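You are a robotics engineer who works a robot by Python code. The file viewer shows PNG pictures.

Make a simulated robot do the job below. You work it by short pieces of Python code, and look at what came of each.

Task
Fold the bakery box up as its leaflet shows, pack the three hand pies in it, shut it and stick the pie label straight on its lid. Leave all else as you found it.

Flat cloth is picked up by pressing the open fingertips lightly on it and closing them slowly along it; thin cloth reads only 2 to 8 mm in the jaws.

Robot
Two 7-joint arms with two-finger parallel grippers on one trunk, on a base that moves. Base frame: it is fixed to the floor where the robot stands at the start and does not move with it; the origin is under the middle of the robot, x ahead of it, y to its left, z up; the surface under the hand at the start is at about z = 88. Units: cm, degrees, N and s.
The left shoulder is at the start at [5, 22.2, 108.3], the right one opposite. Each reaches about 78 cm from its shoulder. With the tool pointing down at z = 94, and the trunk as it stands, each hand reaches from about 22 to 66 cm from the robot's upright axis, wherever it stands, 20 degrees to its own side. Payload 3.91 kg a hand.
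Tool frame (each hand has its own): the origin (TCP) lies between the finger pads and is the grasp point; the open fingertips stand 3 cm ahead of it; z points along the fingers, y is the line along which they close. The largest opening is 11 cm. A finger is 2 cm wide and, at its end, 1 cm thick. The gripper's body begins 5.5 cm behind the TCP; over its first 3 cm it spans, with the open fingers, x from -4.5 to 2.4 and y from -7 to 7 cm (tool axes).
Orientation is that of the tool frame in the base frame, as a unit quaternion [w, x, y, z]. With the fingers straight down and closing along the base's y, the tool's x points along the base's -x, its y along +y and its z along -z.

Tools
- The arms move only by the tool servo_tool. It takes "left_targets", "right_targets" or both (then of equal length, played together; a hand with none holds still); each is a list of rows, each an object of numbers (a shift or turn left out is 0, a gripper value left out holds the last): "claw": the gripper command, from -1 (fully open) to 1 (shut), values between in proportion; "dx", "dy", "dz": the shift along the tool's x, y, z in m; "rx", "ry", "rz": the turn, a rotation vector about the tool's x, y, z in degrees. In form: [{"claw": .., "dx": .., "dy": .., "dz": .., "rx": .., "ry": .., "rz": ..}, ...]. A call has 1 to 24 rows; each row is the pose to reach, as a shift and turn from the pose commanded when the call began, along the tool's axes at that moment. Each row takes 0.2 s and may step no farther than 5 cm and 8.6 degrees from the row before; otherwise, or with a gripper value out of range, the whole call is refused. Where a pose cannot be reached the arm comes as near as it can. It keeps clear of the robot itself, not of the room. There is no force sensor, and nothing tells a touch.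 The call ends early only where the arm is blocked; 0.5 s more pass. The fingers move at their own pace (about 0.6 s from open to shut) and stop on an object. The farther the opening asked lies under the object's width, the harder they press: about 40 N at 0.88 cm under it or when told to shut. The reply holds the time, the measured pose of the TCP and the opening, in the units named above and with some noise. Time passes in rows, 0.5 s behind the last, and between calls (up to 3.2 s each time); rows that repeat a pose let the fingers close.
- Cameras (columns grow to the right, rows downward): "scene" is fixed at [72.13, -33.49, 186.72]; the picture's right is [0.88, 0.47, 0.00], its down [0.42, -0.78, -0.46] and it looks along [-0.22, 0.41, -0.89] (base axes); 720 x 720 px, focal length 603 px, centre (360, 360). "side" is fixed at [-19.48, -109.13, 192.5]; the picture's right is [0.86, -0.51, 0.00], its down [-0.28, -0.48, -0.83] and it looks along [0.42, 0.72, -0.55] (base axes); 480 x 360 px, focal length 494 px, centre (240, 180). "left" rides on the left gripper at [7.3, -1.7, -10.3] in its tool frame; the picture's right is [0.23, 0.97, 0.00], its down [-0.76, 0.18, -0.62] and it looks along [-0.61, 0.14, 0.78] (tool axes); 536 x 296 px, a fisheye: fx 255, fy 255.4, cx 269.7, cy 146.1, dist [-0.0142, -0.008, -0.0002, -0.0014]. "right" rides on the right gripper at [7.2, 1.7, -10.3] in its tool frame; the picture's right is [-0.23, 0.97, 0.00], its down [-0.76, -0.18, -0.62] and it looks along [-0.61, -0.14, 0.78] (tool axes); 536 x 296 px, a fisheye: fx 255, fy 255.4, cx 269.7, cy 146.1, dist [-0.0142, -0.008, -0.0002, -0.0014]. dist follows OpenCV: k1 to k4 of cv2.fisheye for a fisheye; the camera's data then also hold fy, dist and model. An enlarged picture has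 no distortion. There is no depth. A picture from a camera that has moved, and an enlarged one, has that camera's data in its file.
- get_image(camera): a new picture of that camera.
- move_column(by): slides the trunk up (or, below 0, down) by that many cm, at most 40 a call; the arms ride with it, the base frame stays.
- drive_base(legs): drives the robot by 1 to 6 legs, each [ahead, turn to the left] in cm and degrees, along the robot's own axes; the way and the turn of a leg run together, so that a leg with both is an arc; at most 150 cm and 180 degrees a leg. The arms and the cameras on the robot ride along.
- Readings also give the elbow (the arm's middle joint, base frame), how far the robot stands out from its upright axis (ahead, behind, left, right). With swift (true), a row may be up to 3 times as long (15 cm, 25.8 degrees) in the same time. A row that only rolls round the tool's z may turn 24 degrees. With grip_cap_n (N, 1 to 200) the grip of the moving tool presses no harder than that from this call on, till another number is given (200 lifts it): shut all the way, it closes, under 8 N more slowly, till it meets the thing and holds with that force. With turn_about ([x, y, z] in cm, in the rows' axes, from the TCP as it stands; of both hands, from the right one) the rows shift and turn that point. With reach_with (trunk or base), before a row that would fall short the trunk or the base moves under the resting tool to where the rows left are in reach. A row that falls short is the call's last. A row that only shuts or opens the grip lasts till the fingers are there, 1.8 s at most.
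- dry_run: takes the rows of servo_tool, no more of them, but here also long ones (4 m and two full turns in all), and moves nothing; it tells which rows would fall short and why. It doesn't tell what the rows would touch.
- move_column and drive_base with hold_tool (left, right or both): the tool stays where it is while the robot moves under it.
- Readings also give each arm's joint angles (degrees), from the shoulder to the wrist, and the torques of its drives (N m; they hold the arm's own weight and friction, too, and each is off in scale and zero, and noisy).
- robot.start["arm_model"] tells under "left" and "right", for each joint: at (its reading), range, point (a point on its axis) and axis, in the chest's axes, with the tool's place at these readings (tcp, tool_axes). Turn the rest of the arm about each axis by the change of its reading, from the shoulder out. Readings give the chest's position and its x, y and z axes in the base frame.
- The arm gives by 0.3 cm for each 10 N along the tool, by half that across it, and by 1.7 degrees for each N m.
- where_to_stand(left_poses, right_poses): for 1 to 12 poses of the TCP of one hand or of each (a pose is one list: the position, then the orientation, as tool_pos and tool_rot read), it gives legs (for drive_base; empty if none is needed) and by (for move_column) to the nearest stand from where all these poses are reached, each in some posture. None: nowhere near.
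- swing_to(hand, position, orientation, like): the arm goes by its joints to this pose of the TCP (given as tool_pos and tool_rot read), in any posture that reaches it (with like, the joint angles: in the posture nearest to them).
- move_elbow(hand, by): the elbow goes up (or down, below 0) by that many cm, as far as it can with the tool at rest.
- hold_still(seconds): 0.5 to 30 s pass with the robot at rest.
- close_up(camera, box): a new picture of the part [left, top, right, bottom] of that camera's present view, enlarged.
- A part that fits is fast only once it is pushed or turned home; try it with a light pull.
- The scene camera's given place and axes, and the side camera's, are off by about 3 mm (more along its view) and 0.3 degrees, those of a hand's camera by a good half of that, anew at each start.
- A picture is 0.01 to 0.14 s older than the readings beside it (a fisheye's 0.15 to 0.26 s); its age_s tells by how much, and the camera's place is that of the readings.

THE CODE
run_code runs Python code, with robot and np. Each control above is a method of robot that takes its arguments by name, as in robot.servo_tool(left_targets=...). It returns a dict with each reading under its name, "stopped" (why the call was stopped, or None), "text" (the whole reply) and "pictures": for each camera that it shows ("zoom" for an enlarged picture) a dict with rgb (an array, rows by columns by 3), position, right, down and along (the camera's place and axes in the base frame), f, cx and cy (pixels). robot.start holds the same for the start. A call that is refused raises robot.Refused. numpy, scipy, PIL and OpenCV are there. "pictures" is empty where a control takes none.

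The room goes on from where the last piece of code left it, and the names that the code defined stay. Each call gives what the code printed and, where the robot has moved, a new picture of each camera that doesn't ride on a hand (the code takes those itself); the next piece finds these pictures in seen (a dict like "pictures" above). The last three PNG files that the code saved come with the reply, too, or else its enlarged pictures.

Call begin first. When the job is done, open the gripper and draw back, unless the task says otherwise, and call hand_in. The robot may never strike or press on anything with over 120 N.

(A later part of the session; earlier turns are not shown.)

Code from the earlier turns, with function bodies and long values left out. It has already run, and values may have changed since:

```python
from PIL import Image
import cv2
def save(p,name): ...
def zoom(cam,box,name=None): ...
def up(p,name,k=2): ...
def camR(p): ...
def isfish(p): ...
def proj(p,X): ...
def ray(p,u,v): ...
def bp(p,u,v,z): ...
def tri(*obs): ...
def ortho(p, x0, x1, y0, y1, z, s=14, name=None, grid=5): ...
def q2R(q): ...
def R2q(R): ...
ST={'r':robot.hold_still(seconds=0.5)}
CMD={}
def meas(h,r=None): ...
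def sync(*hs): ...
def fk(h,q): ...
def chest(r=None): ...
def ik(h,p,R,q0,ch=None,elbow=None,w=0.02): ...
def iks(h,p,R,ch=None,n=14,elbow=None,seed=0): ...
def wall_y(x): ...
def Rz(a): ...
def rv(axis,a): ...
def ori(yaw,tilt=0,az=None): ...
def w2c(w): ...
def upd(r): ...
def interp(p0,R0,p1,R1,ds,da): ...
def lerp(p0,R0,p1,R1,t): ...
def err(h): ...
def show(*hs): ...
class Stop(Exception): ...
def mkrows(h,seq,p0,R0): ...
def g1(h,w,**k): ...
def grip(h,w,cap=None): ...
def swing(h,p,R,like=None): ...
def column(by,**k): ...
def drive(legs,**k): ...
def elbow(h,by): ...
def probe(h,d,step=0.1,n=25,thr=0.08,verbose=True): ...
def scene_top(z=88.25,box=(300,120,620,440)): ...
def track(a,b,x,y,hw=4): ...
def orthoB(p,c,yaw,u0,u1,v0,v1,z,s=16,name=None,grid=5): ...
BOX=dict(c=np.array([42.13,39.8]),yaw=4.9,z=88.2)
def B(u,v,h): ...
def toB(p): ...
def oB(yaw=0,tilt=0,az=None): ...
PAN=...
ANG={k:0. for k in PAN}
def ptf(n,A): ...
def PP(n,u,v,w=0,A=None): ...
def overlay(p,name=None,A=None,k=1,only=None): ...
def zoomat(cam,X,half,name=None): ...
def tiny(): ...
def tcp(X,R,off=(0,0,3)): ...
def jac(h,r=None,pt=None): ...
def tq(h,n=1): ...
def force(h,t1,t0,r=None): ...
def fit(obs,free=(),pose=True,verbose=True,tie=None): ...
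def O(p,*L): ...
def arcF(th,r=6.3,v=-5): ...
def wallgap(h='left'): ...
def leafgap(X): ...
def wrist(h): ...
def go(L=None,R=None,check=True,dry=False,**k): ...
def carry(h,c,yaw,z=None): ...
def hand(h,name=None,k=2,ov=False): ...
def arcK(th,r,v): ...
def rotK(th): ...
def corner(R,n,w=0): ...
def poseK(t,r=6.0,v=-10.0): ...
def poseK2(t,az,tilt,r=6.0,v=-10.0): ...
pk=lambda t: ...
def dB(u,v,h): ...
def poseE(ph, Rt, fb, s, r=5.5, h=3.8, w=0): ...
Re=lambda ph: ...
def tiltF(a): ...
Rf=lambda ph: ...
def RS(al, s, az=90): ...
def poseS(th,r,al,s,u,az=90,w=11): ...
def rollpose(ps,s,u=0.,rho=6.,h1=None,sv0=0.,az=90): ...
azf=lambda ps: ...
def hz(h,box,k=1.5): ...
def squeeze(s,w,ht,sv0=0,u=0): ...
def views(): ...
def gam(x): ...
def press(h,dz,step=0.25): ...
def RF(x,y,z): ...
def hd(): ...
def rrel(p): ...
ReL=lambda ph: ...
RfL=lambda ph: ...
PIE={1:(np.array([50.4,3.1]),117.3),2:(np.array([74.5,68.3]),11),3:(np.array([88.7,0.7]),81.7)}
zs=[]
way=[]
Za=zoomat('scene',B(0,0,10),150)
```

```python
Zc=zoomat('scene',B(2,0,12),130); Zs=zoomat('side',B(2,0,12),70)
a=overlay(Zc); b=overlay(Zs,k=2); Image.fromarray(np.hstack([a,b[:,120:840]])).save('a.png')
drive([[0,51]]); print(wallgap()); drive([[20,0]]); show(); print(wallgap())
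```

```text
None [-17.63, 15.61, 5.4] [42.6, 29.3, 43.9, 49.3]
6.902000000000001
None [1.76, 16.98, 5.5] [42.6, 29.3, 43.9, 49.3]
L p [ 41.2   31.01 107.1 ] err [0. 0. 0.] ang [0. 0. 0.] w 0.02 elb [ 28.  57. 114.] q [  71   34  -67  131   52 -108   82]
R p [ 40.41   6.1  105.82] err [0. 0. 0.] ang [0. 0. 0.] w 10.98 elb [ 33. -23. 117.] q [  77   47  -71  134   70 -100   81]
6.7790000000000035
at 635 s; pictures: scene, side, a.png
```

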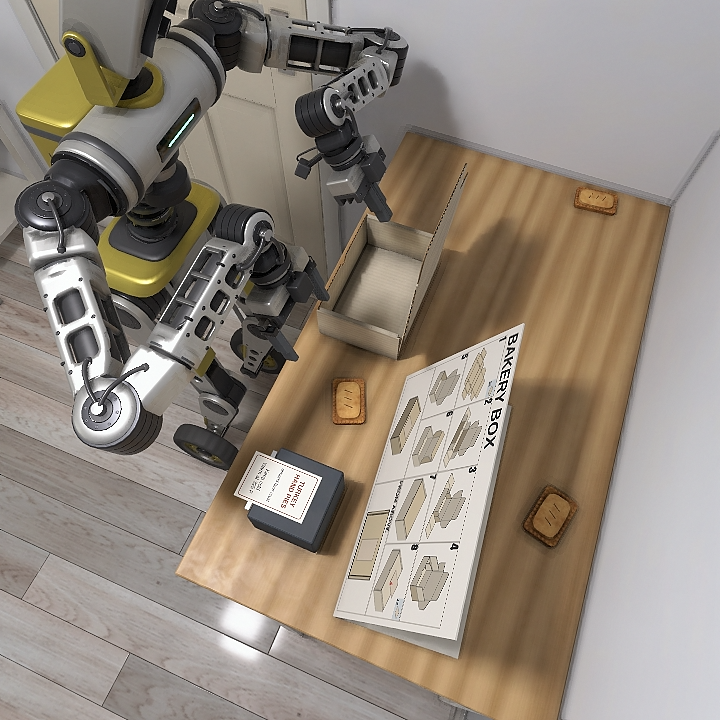

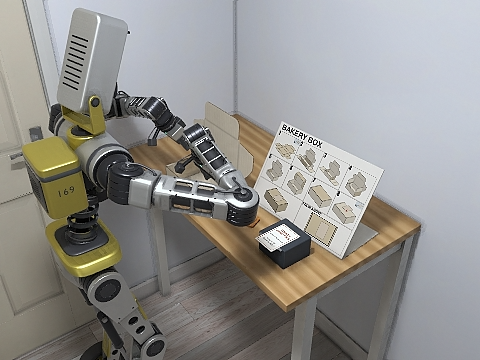

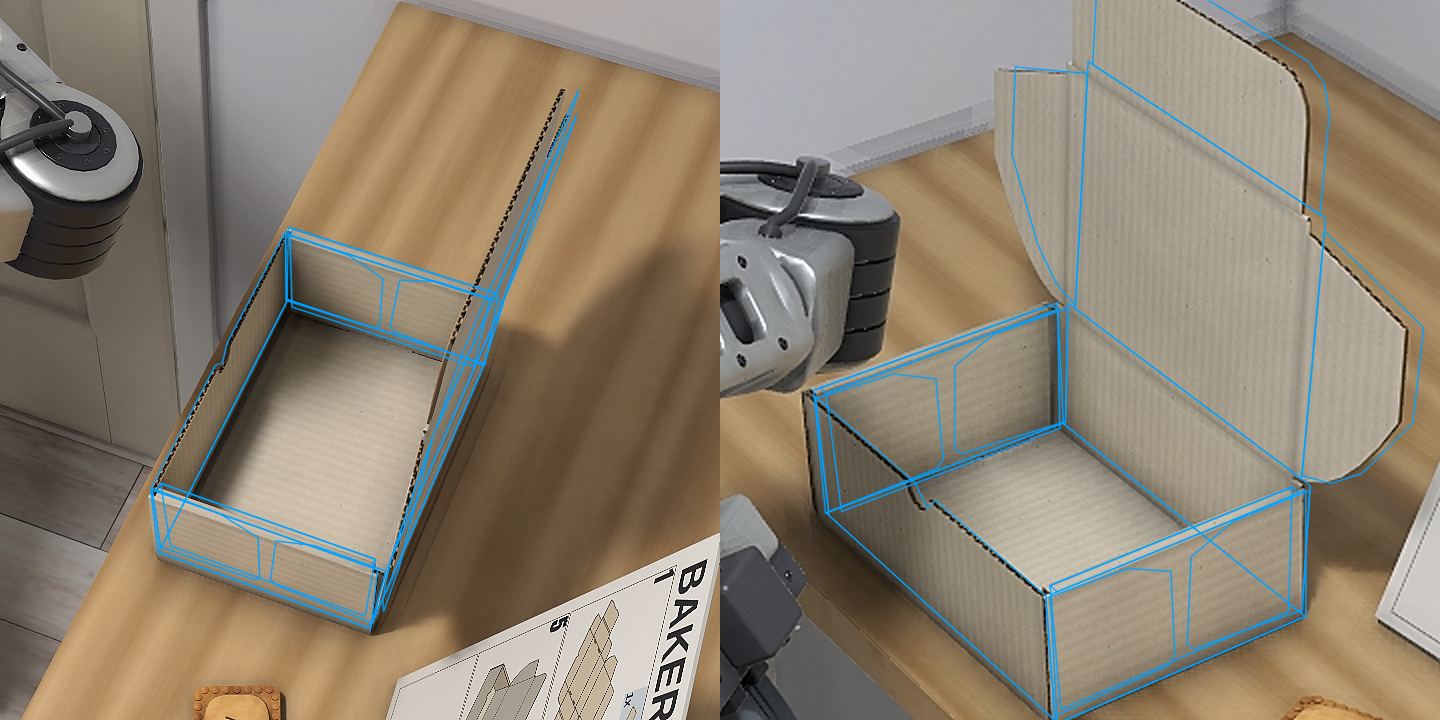

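```python
ANG.update(K=88,lid=-1)
def pieov(p,c,yaw,k=2,z=89.1):
    im=np.ascontiguousarray(cv2.resize(np.asarray(p['rgb']).astype(np.uint8),None,fx=k,fy=k,interpolation=cv2.INTER_CUBIC))
    pl=np.array([np.array([*c,z])+Rz(yaw)@[a,b,0] for a,b in((4.25,2.8),(4.25,-2.8),(-4.25,-2.8),(-4.25,2.8),(4.25,2.8))])
    pts=np.vstack([np.linspace(pl[i],pl[i+1],8) for i in range(4)]); cv2.polylines(im,[((proj(p,pts)*k-.5)*16).astype(np.int32)],False,(0,160,255),1,cv2.LINE_AA,4); return im
c,y=PIE[1]
go(R=[(np.array([46,2,103.]),ori(y-90,5)),(np.array([*c,95.5]),ori(y-90),11)]); show('right')
Image.fromarray(pieov(hand('right'),c,y)).save('a.png')
```

```text
R p [50.2   3.06 95.46] err [-0.2  -0.04 -0.04] ang [ 0.4 -0.1 -0.2] w 10.98 elb [ 33. -21. 114.] q [ 70  42 -76  96  76 -92  30]
at 637 s; pictures: scene, side, a.png
```

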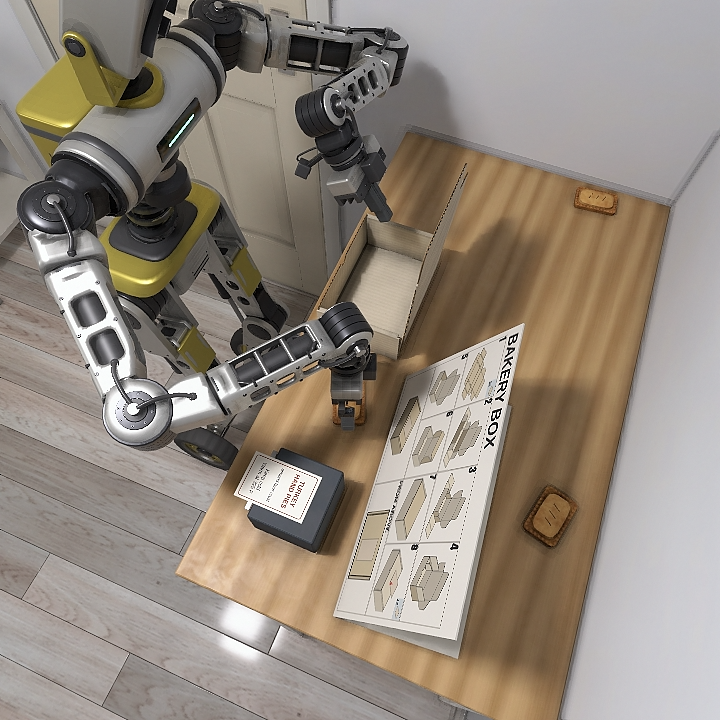

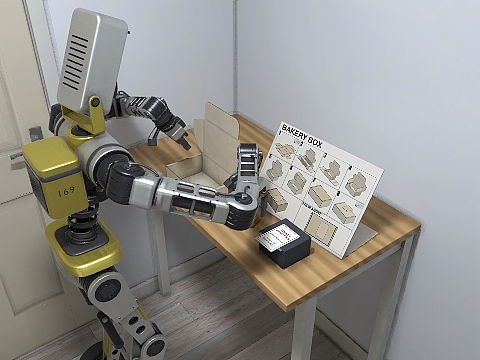

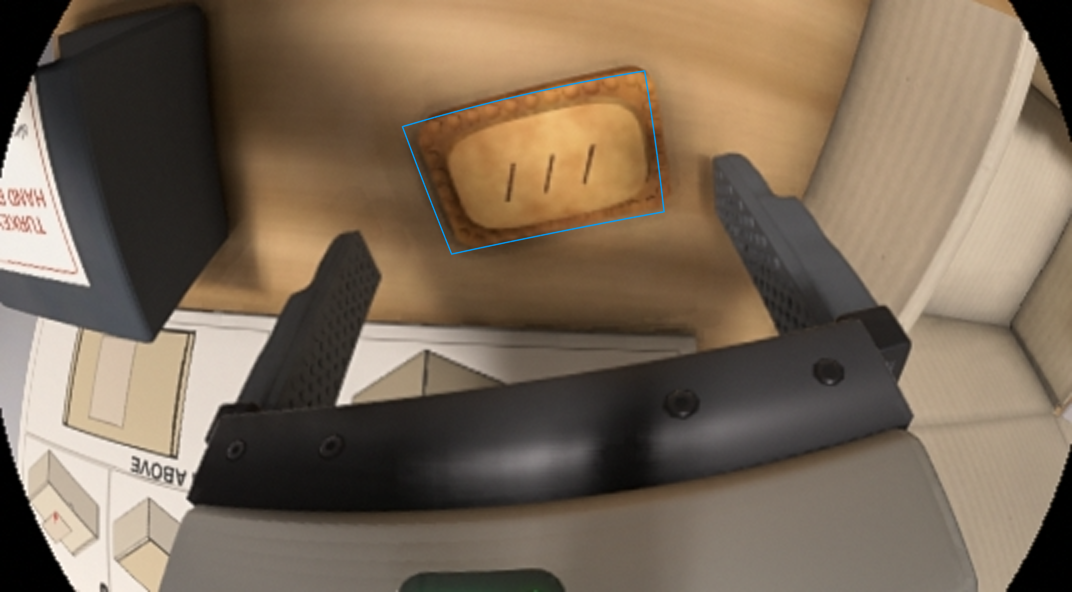

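```python
def settle(h,p,R=None,n=2):
    """remove the standing error in free air"""
    for i in range(n):
        e=meas(h)[0]-np.asarray(p)
        if np.linalg.norm(e)<0.1: break
        g1(h,(CMD[h][0]-e,R),ds=0.5)
go(L=(np.array([45,31,107.]),ori(5,55))); elbow('left',-14); go(L=(np.array([45,38,107.]),None)); show('left'); print(wallgap())
c=c+[0.05,0.1]
go(R=(np.array([*c,92.2]),None),ds=1); settle('right',[*c,92.2]); go(R=(CMD['right'][0]-[0,0,0.92],None),ds=0.3); show('right')
grip('right',6.5,cap=8); upd(robot.hold_still(seconds=1.5)); show('right')
go(R=(CMD['right'][0]+[0,0,3],None),ds=0.7); go(R=(np.array([47,3,102.]),None),ds=1.5); show('right')
hand('right','a.png');
```

```text
None
L p [ 45.2   31.08 106.95] err [ 0.2   0.08 -0.05] ang [0.1 0.4 0.1] w 0.02 elb [ 22.  51. 100.] q [  37   21  -47  133    1 -106   51]
L p [ 44.52  38.17 106.95] err [-0.48  0.17 -0.05] ang [ 0.   0.2 -0.1] w 0.02 elb [ 18.  57. 101.] q [ 31  34 -36 138  11 -98  48]
6.195999999999991
R p [50.54  3.26 91.38] err [0.01 0.08 0.22] ang [ 0.4 -0.  -0.1] w 10.98 elb [ 33. -20. 113.] q [ 67  40 -80  92  73 -86  30]
R p [50.53  3.28 91.38] err [0.   0.1  0.22] ang [ 0.4 -0.  -0.1] w 8.57 elb [ 33. -20. 113.] q [ 67  40 -79  93  73 -86  30]
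R p [ 47.     3.01 101.94] err [ 0.    0.01 -0.06] ang [ 0.1  0.4 -0.2] w 8.57 elb [ 33. -22. 116.] q [  75   45  -72  106   82 -100   37]
at 652 s; pictures: scene, side, a.png
```

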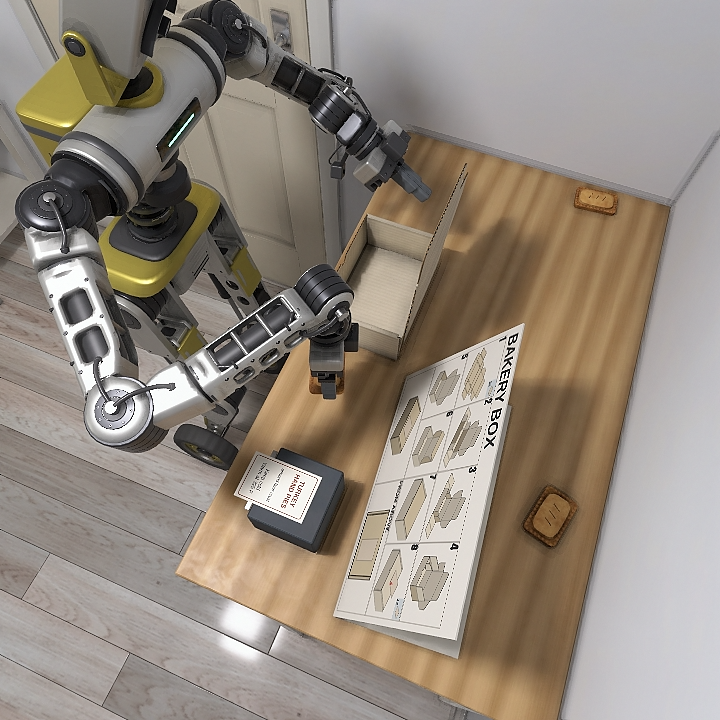

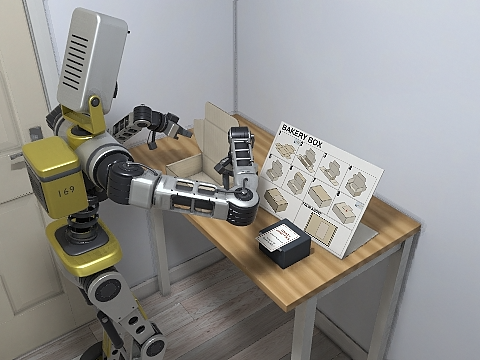

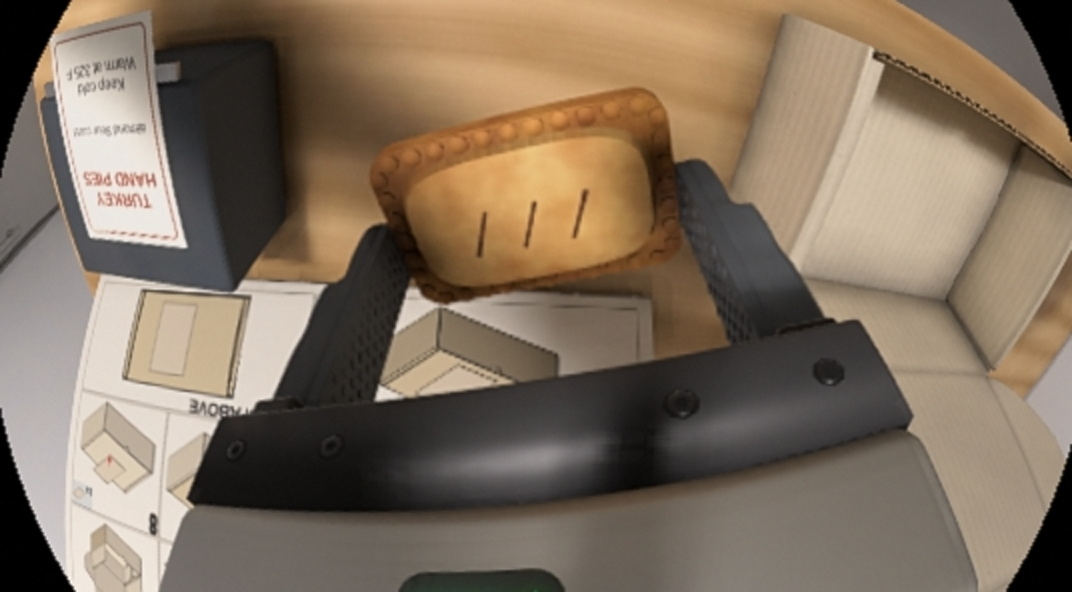

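```python
def place(h,v,yawrel,zgrip,u=0.2):
    g1(h,(B(u,v,13.5),oB(yawrel))); settle(h,B(u,v,13.5),n=1)
    g1(h,(CMD[h][0]-[0,0,8.5],None),ds=1.2); tgt=B(u,v,5.0); settle(h,tgt,n=2); show(h)
    g1(h,(CMD[h][0]-[0,0,meas(h)[0][2]-(zgrip+0.27)],None),ds=0.3); show(h)
    g1(h,(None,None,9.7),cap=20); upd(robot.hold_still(seconds=0.6))
    g1(h,(CMD[h][0]+[0,0,3],None),ds=0.7); g1(h,(CMD[h][0]+[0,0,7.5],None),ds=1.5)
go(R=(np.array([44,6,102.]),oB(90)),da=6)
place('right',-6.0,90,91.38)
Rp=hand('right'); im=overlay(Rp,k=2,only=['base','F','K','PR','PL']); Image.fromarray(im).save('a.png')
```

```text
R p [45.61 19.88 93.22] err [-0.06 -0.04  0.19] ang [-0.2 -0.  -0.2] w 8.57 elb [ 38.  -8. 113.] q [ 72  16 -85  88  73 -90 -18]
R p [45.75 19.95 91.58] err [0.08 0.03 0.12] ang [-0.2 -0.  -0. ] w 8.57 elb [ 37.  -8. 112.] q [ 71  15 -86  87  72 -88 -18]
at 667 s; pictures: scene, side, a.png
```

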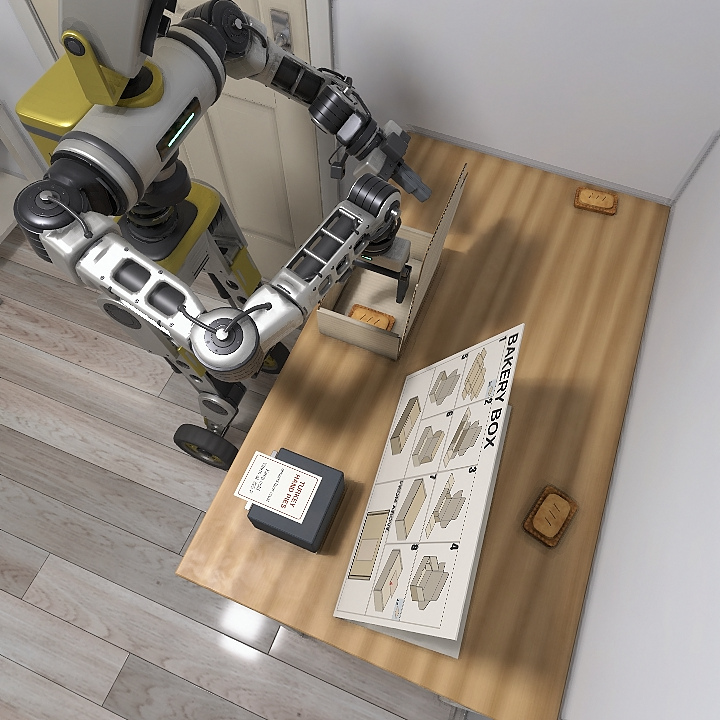

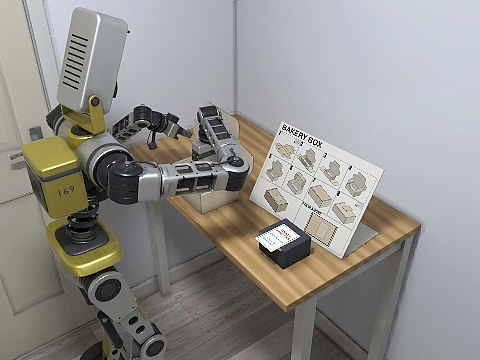

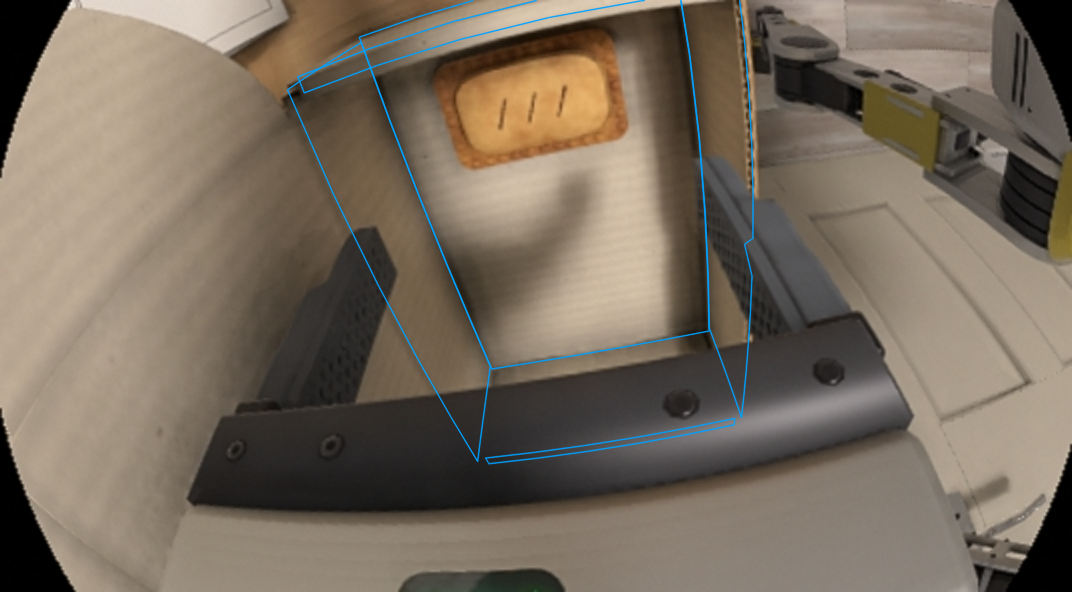

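```python
go(R=[(np.array([42,8,104.]),oB(60)),(RF(34,-20,105),ori(hd(),20),11)],da=7); show('right')
Za=zoom('scene',[80,170,260,350]); Zb=zoom('side',[30,205,190,325])
im=np.hstack([Za['rgb'],cv2.resize(Zb['rgb'],None,fx=2,fy=2,interpolation=cv2.INTER_CUBIC)]).astype(np.uint8); im=np.ascontiguousarray(im)
for xr in (10,15):
    pts=np.array([RF(xr,y,88) for y in (-20,20)])
    cv2.line(im,*[tuple(int(t) for t in x) for x in proj(Za,pts)],(255,0,0),1); cv2.line(im,*[(int(x[0]*2+720),int(x[1]*2)) for x in proj(Zb,pts)],(255,0,0),1)
Image.fromarray(im).save('a.png')
c,y=PIE[2]
for tilt,z in((25,122.5),(35,122.5),(25,116),(35,116)):
    Rg=ori(y+90,tilt,y+90); pg=tcp([*c,88.75],Rg,(0,0,2.6))
    for X in (16,18):
        ch=(np.array([X,17+(X-1.8)*0.096,z]),Rz(5.5)); q,e,el=ik('left',pg,Rg,[60,20,-60,30,60,-80,120],ch); print(tilt,z,X,pg-19*Rg[:,2],q.round(),round(e,2),el.round())
```

```text
R p [ 37.41   0.59 105.1 ] err [-0.16  0.25  0.1 ] ang [ 0.2 -0.2 -0.2] w 10.96 elb [ 27. -28. 117.] q [ 71  62 -67 144  70 -97  77]
25 122.5 16 [ 76.24  59.34 108.33] [ 75.  16. -68.   8.  45. -75.  93.] 2.71 [ 46.  50. 116.]
25 122.5 18 [ 76.24  59.34 108.33] [ 74.  16. -69.   8.  46. -76.  92.] 1.1 [ 48.  50. 115.]
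35 122.5 16 [ 76.86  56.14 106.44] [ 73.  13. -73.   8.  39. -75.  98.] 2.86 [ 47.  48. 115.]
35 122.5 18 [ 76.86  56.14 106.44] [ 73.  13. -73.   8.  39. -77.  98.] 1.24 [ 49.  49. 114.]
25 116 16 [ 76.24  59.34 108.33] [ 81.  16. -69.   8.  45. -81.  90.] 1.72 [ 47.  50. 112.]
25 116 18 [ 76.24  59.34 108.33] [ 81.  16. -72.   8.  48. -83.  90.] 0.09 [ 49.  50. 112.]
35 116 16 [ 76.86  56.14 106.44] [ 80.  13. -73.   8.  39. -82.  95.] 1.7 [ 47.  48. 111.]
35 116 18 [ 76.86  56.14 106.44] [ 80.  13. -77.   8.  43. -83.  95.] 0.06 [ 49.  49. 111.]
at 671 s; pictures: scene, side, a.png
```

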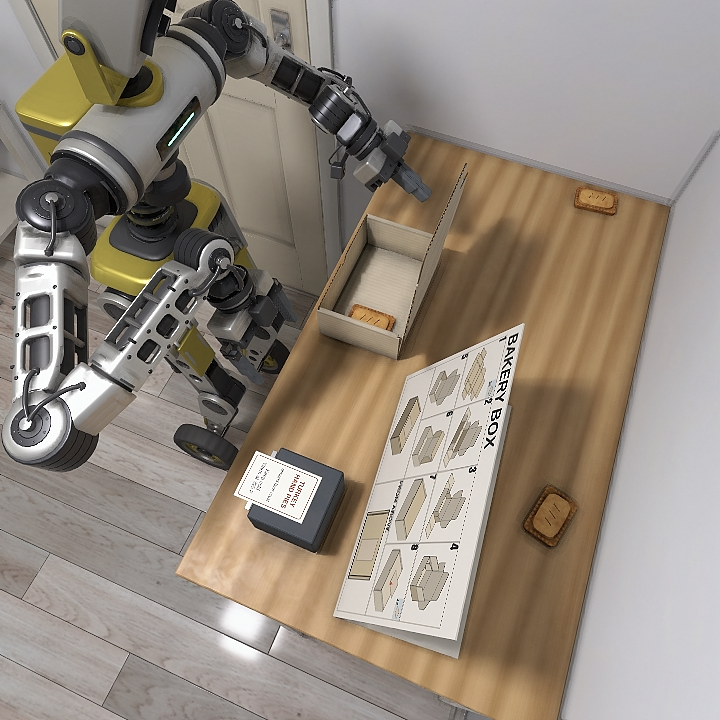

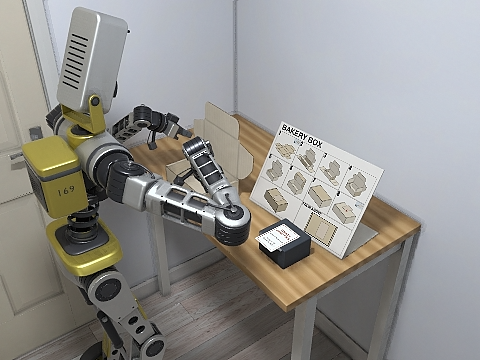

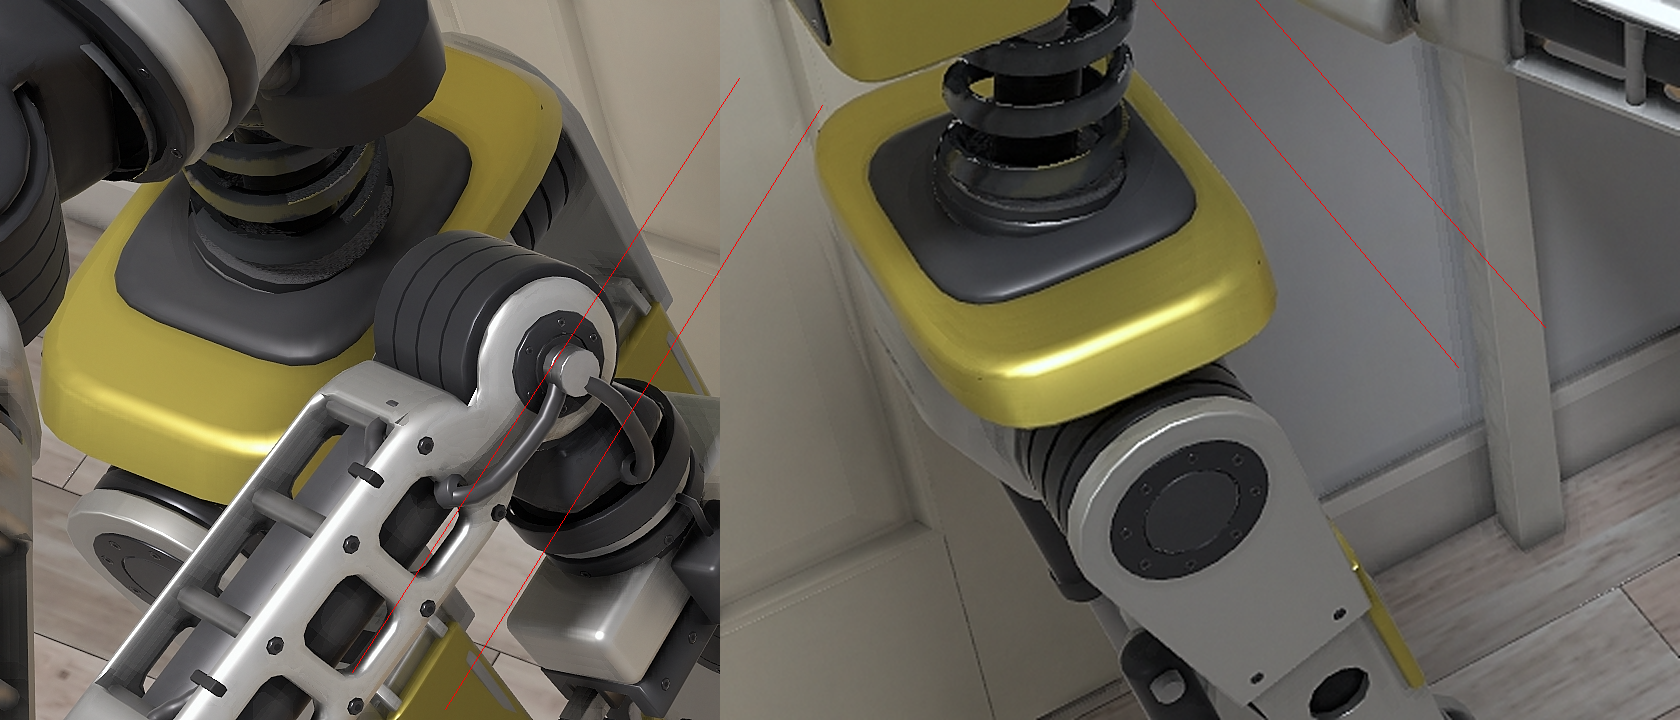

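```python
go(R=(RF(31,-29,108),ori(hd(),8),4)); show('right')
go(L=(np.array([46,50,107.]),ori(5,52))); print(wallgap())
go(L=(np.array([49,53,106.]),ori(5,50))); print(wallgap())
go(L=(np.array([59,54,104.]),ori(5,42),11)); show('left'); print(wallgap())
if wallgap()>2.5:
    drive([[20.5,0]]); show(); print(wallgap())
```

```text
R p [ 35.85  -8.25 108.01] err [0.07 0.04 0.01] ang [ 0.1 -0.3  0.1] w 7.47 elb [ 19. -33. 121.] q [ 73  81 -59 138  92 -97  56]
STOPPED stopped in row 5 (left hand): the arm was blocked; the commanded pose is now the measured one
L p [ 45.67  46.23 107.09] err [-0.33 -3.77  0.09] ang [ 0.2 -0.8 -0.2] w 0.02 elb [ 13.  62. 104.] q [ 23  48 -20 135  27 -86  42]
R p [ 35.82  -8.26 107.99] err [ 0.04  0.03 -0.01] ang [ 0.3 -0.   0.1] w 4.05 elb [ 19. -33. 121.] q [ 73  81 -59 138  92 -96  56]
Traceback (most recent call last):
  File "code93", line 3, in <module>
    go(L=(np.array([46,50,107.]),ori(5,52))); print(wallgap())
    ~~^^^^^^^^^^^^^^^^^^^^^^^^^^^^^^^^^^^^^^
  File "code27", line 11, in go
    r=_go(L=L,R=R,**k)
  File "code9", line 49, in go
    print('STOPPED',r['stopped']); show(); sync(*W); raise Stop(r['stopped'])
                                                     ^^^^^^^^^^^^^^^^^^^^^^^^
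Stop: stopped in row 5 (left hand): the arm was blocked; the commanded pose is now the measured one
at 674 s; pictures: scene, side
```

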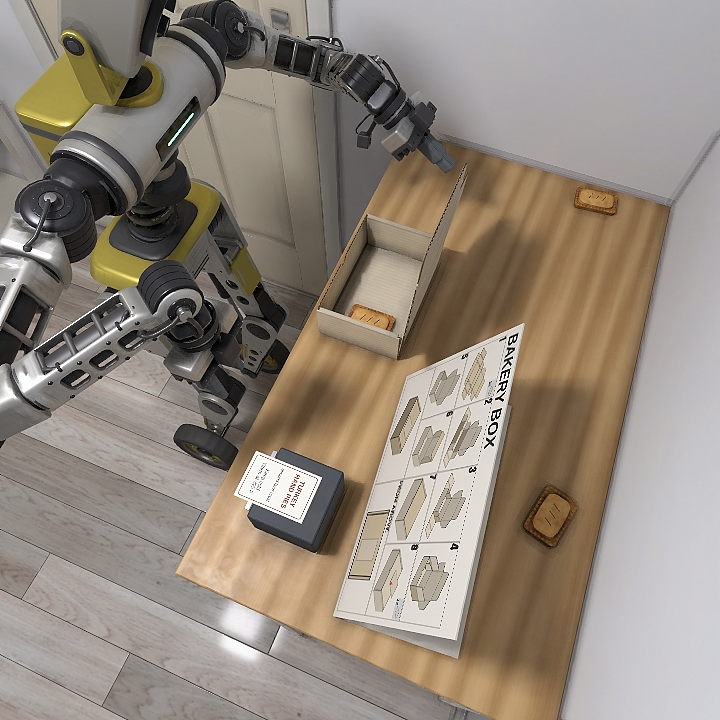

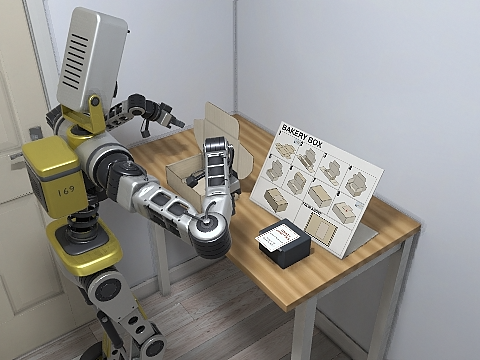

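```python
_go2=go
def gol(p,R,w=None,ds=1.5,da=4,mingap=3.0):
    """left arm, in short pieces, watching the elbow's gap to the wall"""
    p0,R0=CMD['left']; p=np.asarray(p,float); R=R0 if R is None else R; n=interp(p0,R0,p,R,ds*2,da*2)
    for k in range(1,n+1):
        g0=wallgap(); a,b=lerp(p0,R0,p,R,k/n); go(L=(a,b,w),ds=ds,da=da); g1_=wallgap()
        if g1_+min(0,g1_-g0)<mingap and g1_<g0: show('left'); raise Stop('elbow near wall %.1f'%g1_)
go(L=(np.array([45.5,34,107.]),None),ds=1.5); show('left'); print(wallgap(), ST['r']['robot x, y, heading'])
drive([[-17,0]]); print(wallgap())
gol([39,33,103],ori(10,8),11); show('left'); print(wallgap())
c,y=PIE[2]; Rg=ori(y+90,12,y+90)
gol([39.5,44,102],ori(70,10,y+90)); show('left'); print(wallgap())
gol([37.5,58,101],Rg); show('left'); print(wallgap(),wrist('left'))
```

```text
L p [ 45.5   34.22 106.93] err [ 0.    0.22 -0.07] ang [-0.1 -0.   0.1] w 0.02 elb [ 21.  53. 100.] q [  36   26  -42  134    7 -103   49]
10.128999999999998 [2.22, 17.72, 5.3]
None [-14.5, 15.69, 5.3] [47.7, 29.3, 41.2, 57.8]
9.734000000000002
L p [ 39.02  33.19 102.86] err [ 0.02  0.19 -0.14] ang [ 0.1 -0.   0.1] w 10.97 elb [ 14.  46. 109.] q [  61   12  -39   76   40 -113   41]
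16.831000000000003
L p [ 39.52  44.15 101.92] err [ 0.02  0.15 -0.08] ang [-0.  -0.1  0.4] w 10.97 elb [ 14.  52. 115.] q [  73   24  -57   64   55 -110   94]
11.139999999999993
L p [ 37.53  58.   100.92] err [ 0.03  0.   -0.08] ang [-0.2 -0.1  0.1] w 10.97 elb [ 10.  57. 114.] q [  69   37  -52   61   51 -106  108]
5.074000000000005 [ 38.25  54.18 119.52]
at 695 s; pictures: scene, side
```

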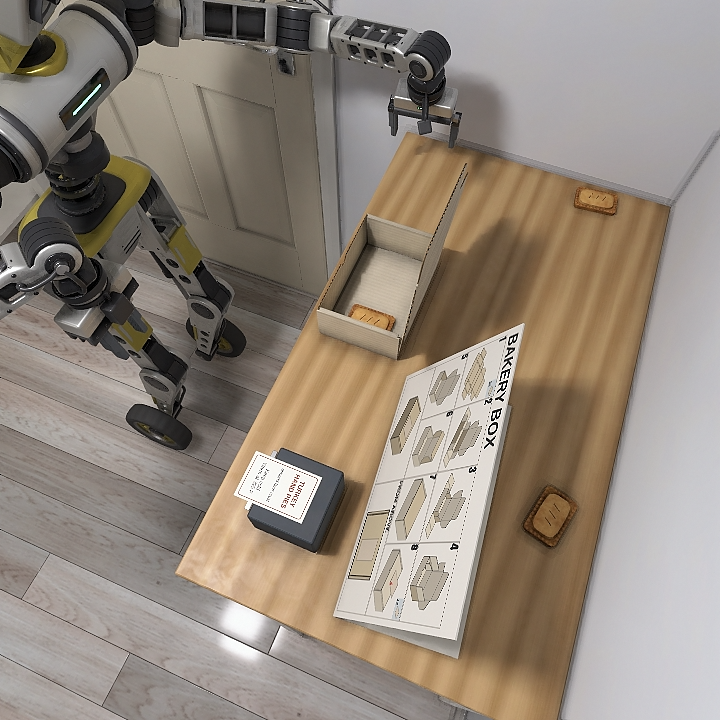

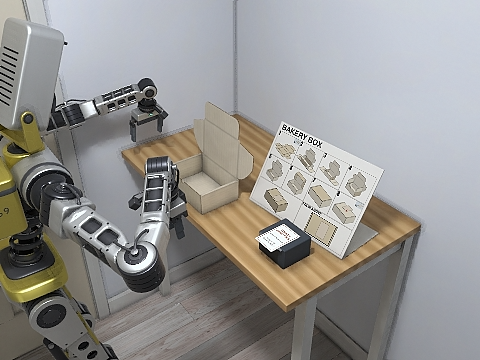

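```python
drive([[28,0]]); print(wallgap())
drive([[8.5,0]]); show(); print(wallgap(), 'edge gap',29.8+(69-ST['r']['robot x, y, heading'][1])*0.0998-ST['r']['robot x, y, heading'][0])
OFFP=(0,0,2.7)
pg=tcp([*c,88.65],Rg,OFFP)
go(L=[(pg+[0,-1,6],Rg),(pg,Rg)],dry=True)
gol(pg+[0,-1,5.5],Rg); show('left'); print(wallgap())
Image.fromarray(pieov(hand('left'),c,y)).save('a.png')
```

```text
None [12.38, 18.03, 5.7] [63.0, 29.3, 46.2, 57.8]
5.027000000000001
None [21.05, 18.91, 5.5] [63.1, 29.3, 46.2, 57.8]
L p [ 73.08  61.73 100.89] err [0. 0. 0.] ang [0. 0. 0.] w 10.97 elb [ 46.  61. 114.] q [  69   37  -52   61   51 -106  108]
R p [ 54.91  -6.25 107.96] err [0. 0. 0.] ang [0. 0. 0.] w 4.05 elb [ 37. -31. 121.] q [ 73  81 -59 138  92 -96  56]
5.042999999999992 edge gap 13.748982000000002
dry: every row is in reach
L p [74.59 67.   96.86] err [-0.02  0.25  0.07] ang [-0.3 -0.  -0.2] w 10.97 elb [ 47.  60. 114.] q [ 70  34 -53  43  48 -96  96]
6.478999999999992
at 702 s; pictures: scene, side, a.png
```

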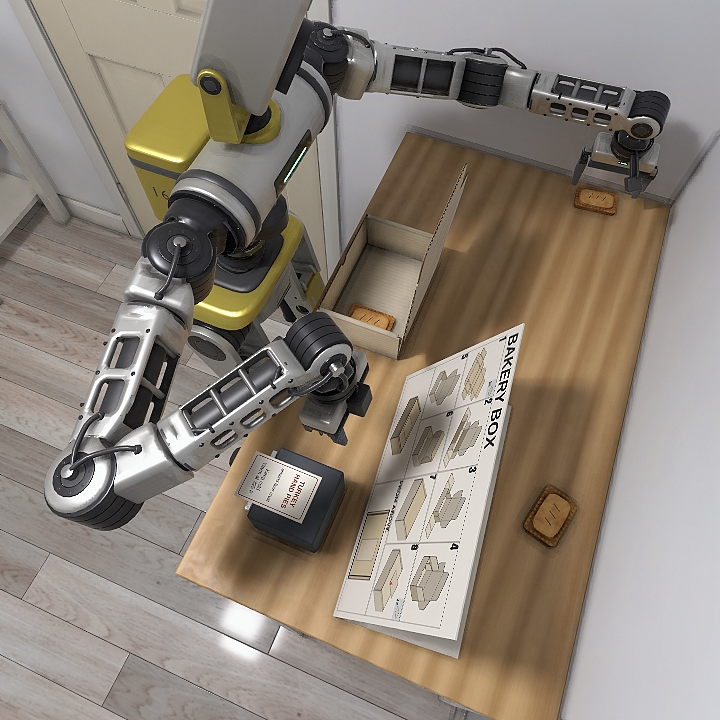

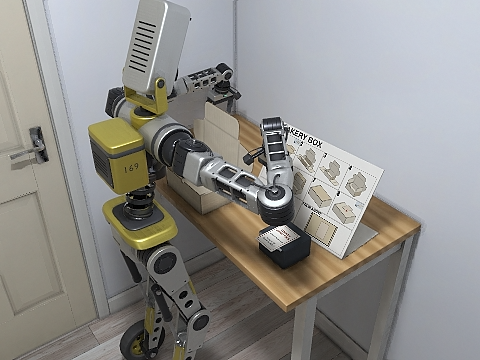

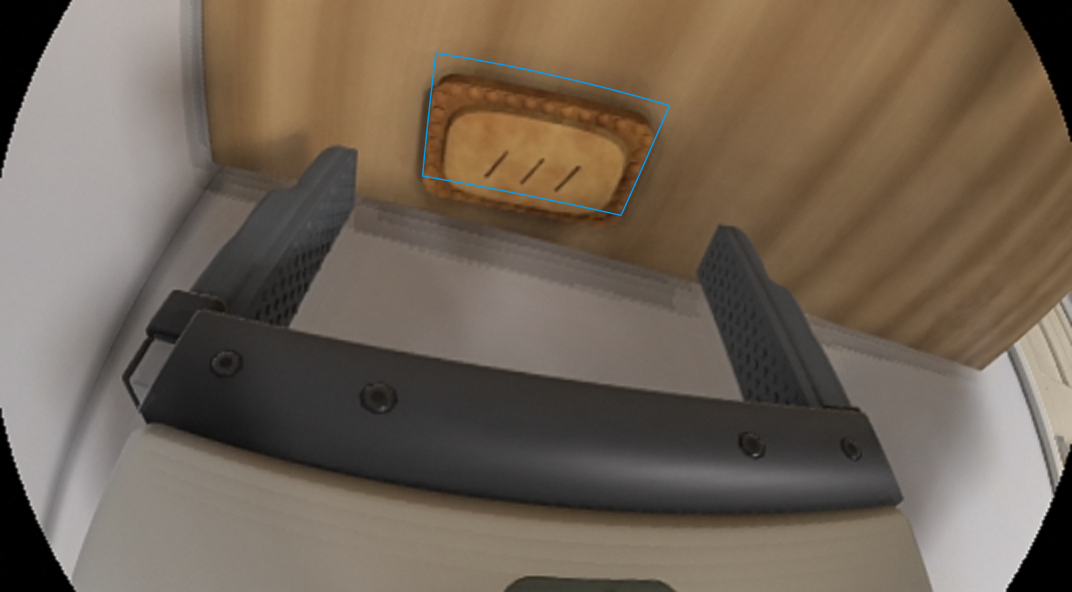

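```python
show()
print(PIE, c, y)
p=hand('left')
pieov(p,(74.5,69.0),y)
```

```text
L p [74.59 67.   96.86] err [-0.02  0.25  0.07] ang [-0.3 -0.  -0.2] w 10.97 elb [ 47.  60. 114.] q [ 70  34 -53  43  48 -96  96]
R p [ 54.92  -6.25 107.98] err [0.01 0.   0.02] ang [0. 0. 0.] w 4.05 elb [ 37. -31. 121.] q [ 73  81 -59 138  92 -96  56]
{1: (array([50.4,  3.1]), 117.3), 2: (array([74.5, 68.3]), 11), 3: (array([88.7,  0.7]), 81.7)} [74.5 68.3] 11
at 702 s; pictures: none, as the robot has not moved
```

```python
Image.fromarray(pieov(p,(74.5,69.0),y)).save('a.png')
print(ANG); print(PAN)
```

```text
{'base': 0.0, 'F': 89, 'K': 88, 'lid': -1, 'T': 0.0, 'FEL': 90, 'KEL': 90, 'SL': 90, 'PL': 90, 'IL': 90, 'WL': 0.0, 'FER': 90, 'KER': 90, 'SR': 90, 'PR': 90, 'IR': 90, 'WR': np.float64(-8.732656078713523)}
{'base': (None, None, None, [(-7.7, -11.7), (7.7, -11.7), (7.7, 11.7), (-7.7, 11.7)]), 'F': ('base', (-7.7, 0), (0, 1, 0), [(-7.7, -11.4), (-15.45, -11.4), (-15.45, -1), (-14.4, 0), (-15.45, 1), (-15.45, 11.4), (-7.7, 11.4)]), 'K': ('base', (7.7, 0), (0, -1, 0), [(7.7, -11.4), (15.6, -11.4), (15.6, 11.4), (7.7, 11.4)]), 'lid': ('K', (15.6, 0), (0, -1, 0), [(15.6, -10.65), (30.5, -10.65), (30.5, 10.65), (15.6, 10.65)]), 'T': ('lid', (30.5, 0), (0, -1, 0), [(30.5, -10.2), (35.9, -10.2), (37.3, -9.6), (37.9, -8.2), (37.9, 8.2), (37.3, 9.6), (35.9, 10.2), (30.5, 10.2)]), 'FEL': ('F', (0, 11.4), (1, 0, 0), [(-7.95, 11.4), (-7.95, 18.3), (-8.4, 18.75), (-13.7, 18.75), (-15, 16.2), (-15.3, 11.4)]), 'KEL': ('K', (0, 11.4), (1, 0, 0), [(7.95, 11.4), (7.95, 18.3), (8.4, 18.75), (13.7, 18.75), (15, 16.2), (15.3, 11.4)]), 'SL': ('base', (0, 11.7), (1, 0, 0), [(-7.75, 11.7), (-7.75, 19.65), (7.75, 19.65), (7.75, 11.7)]), 'PL': ('SL', (0, 19.65), (1, 0, 0), [(-7.35, 19.65), (-7.35, 20.3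), (7.35, 20.3), (7.35, 19.65)]), 'IL': ('PL', (0, 20.3), (1, 0, 0), [(-7.35, 20.3), (-7.1, 28.05), (7.1, 28.05), (7.35, 20.3)]), 'WL': ('lid', (0, 10.65), (1, 0, 0), [(15.8, 10.65), (16.3, 12.7), (17.8, 14.7), (22.1, 17.7), (27.4, 17.7), (29.8, 10.65)]), 'FER': ('F', (0, -11.4), (-1, 0, 0), [(-7.95, -11.4), (-7.95, -18.3), (-8.4, -18.75), (-13.7, -18.75), (-15, -16.2), (-15.3, -11.4)]), 'KER': ('K', (0, -11.4), (-1, 0, 0), [(7.95, -11.4), (7.95, -18.3), (8.4, -18.75), (13.7, -18.75), (15, -16.2), (15.3, -11.4)]), 'SR': ('base', (0, -11.7), (-1, 0, 0), [(-7.75, -11.7), (-7.75, -19.65), (7.75, -19.65), (7.75, -11.7)]), 'PR': ('SR', (0, -19.65), (-1, 0, 0), [(-7.35, -19.65), (-7.35, -20.3), (7.35, -20.3), (7.35, -19.65)]), 'IR': ('PR', (0, -20.3), (-1, 0, 0), [(-7.35, -20.3), (-7.1, -28.05), (7.1, -28.05), (7.35, -20.3)]), 'WR': ('lid', (0, -10.65), (-1, 0, 0), [(15.8, -10.65), (16.3, -12.7), (17.8, -14.7), (22.1, -17.7), (27.4, -17.7), (29.8, -10.65)])}
at 702 s; pictures: a.png
```

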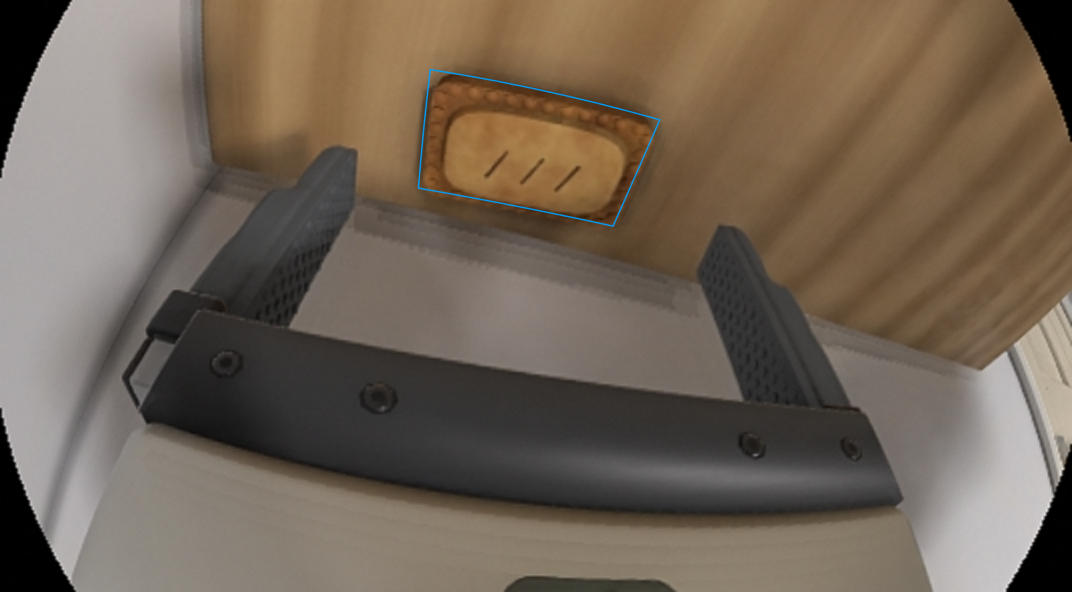

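```python
c=(74.5,69.0); PIE[2]=(np.array(c),11)
pg=tcp([*c,88.65],Rg,OFFP); print(pg, Rg@[0,0,1])
gol(pg+[0,0,3.0],Rg); settle('left',pg+[0,0,3.0],n=1); show('left')
g1('left',(CMD['left'][0]-[0,0,3.0],None),ds=0.6); show('left'); print(wallgap())
p=hand('left'); Image.fromarray(pieov(p,c,y)).save('a.png')
zoomat('scene',[*c,89],50,'b.png')
```

```text
[74.61 68.45 91.29] [-0.04  0.2  -0.98]
L p [74.66 68.5  94.09] err [0.04 0.14 0.02] ang [-0.3 -0.  -0.2] w 10.97 elb [ 47.  59. 114.] q [ 69  33 -53  36  48 -90  93]
L p [74.54 68.5  91.23] err [-0.08  0.14  0.16] ang [-0.2 -0.1 -0.2] w 10.97 elb [ 48.  58. 113.] q [ 68  30 -53  31  47 -86  91]
8.56799999999999
at 705 s; pictures: scene, side, a.png, b.png
```

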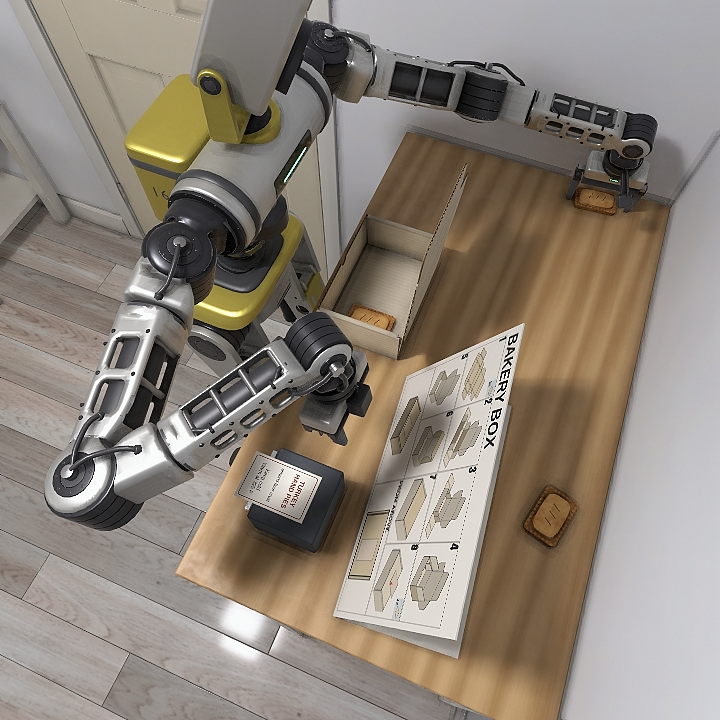

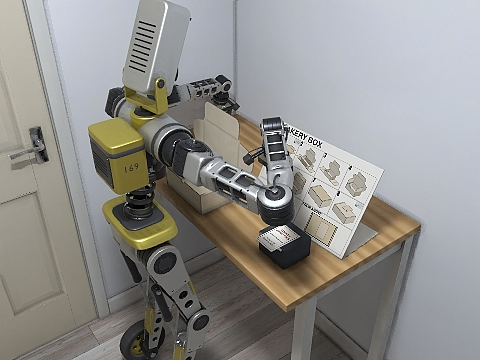

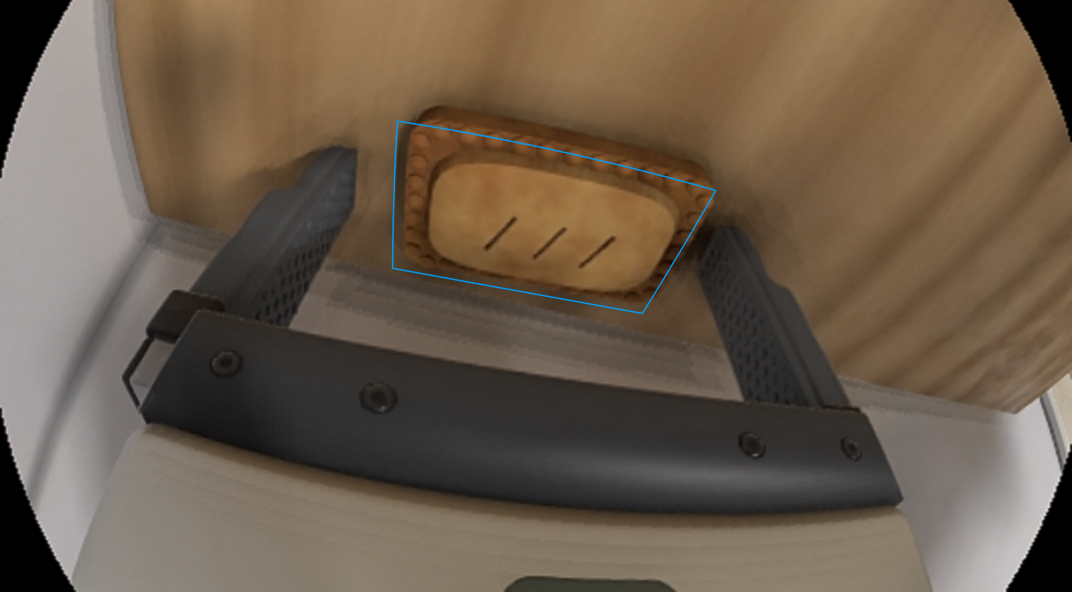

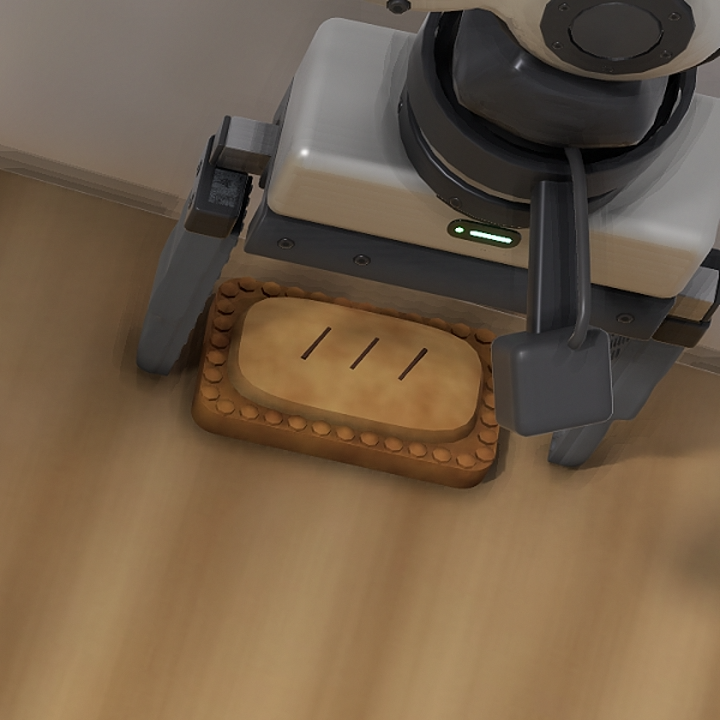

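```python
upd(robot.hold_still(seconds=0.5)); show('left')
p=hand('left'); Image.fromarray(pieov(p,c,y)).save('a.png')
for px in [(420,118),(712,180),(655,295),(403,255)]:
    print([bp(p,px[0]/2,px[1]/2,z).round(2) for z in (88.0,89.1)])
```

```text
L p [74.52 68.51 91.23] err [-0.1   0.15  0.16] ang [-0.2 -0.1 -0.2] w 10.97 elb [ 48.  58. 113.] q [ 68  30 -53  31  47 -86  91]
[array([78.74, 67.51, 88.  ]), array([78.67, 66.77, 89.1 ])]
[array([70.44, 65.78, 88.  ]), array([71.15, 65.21, 89.1 ])]
[array([69.1 , 70.98, 88.  ]), array([69.94, 69.93, 89.1 ])]
[array([77.92, 73.05, 88.  ]), array([77.93, 71.8 , 89.1 ])]
at 706 s; pictures: scene, side, a.png
```

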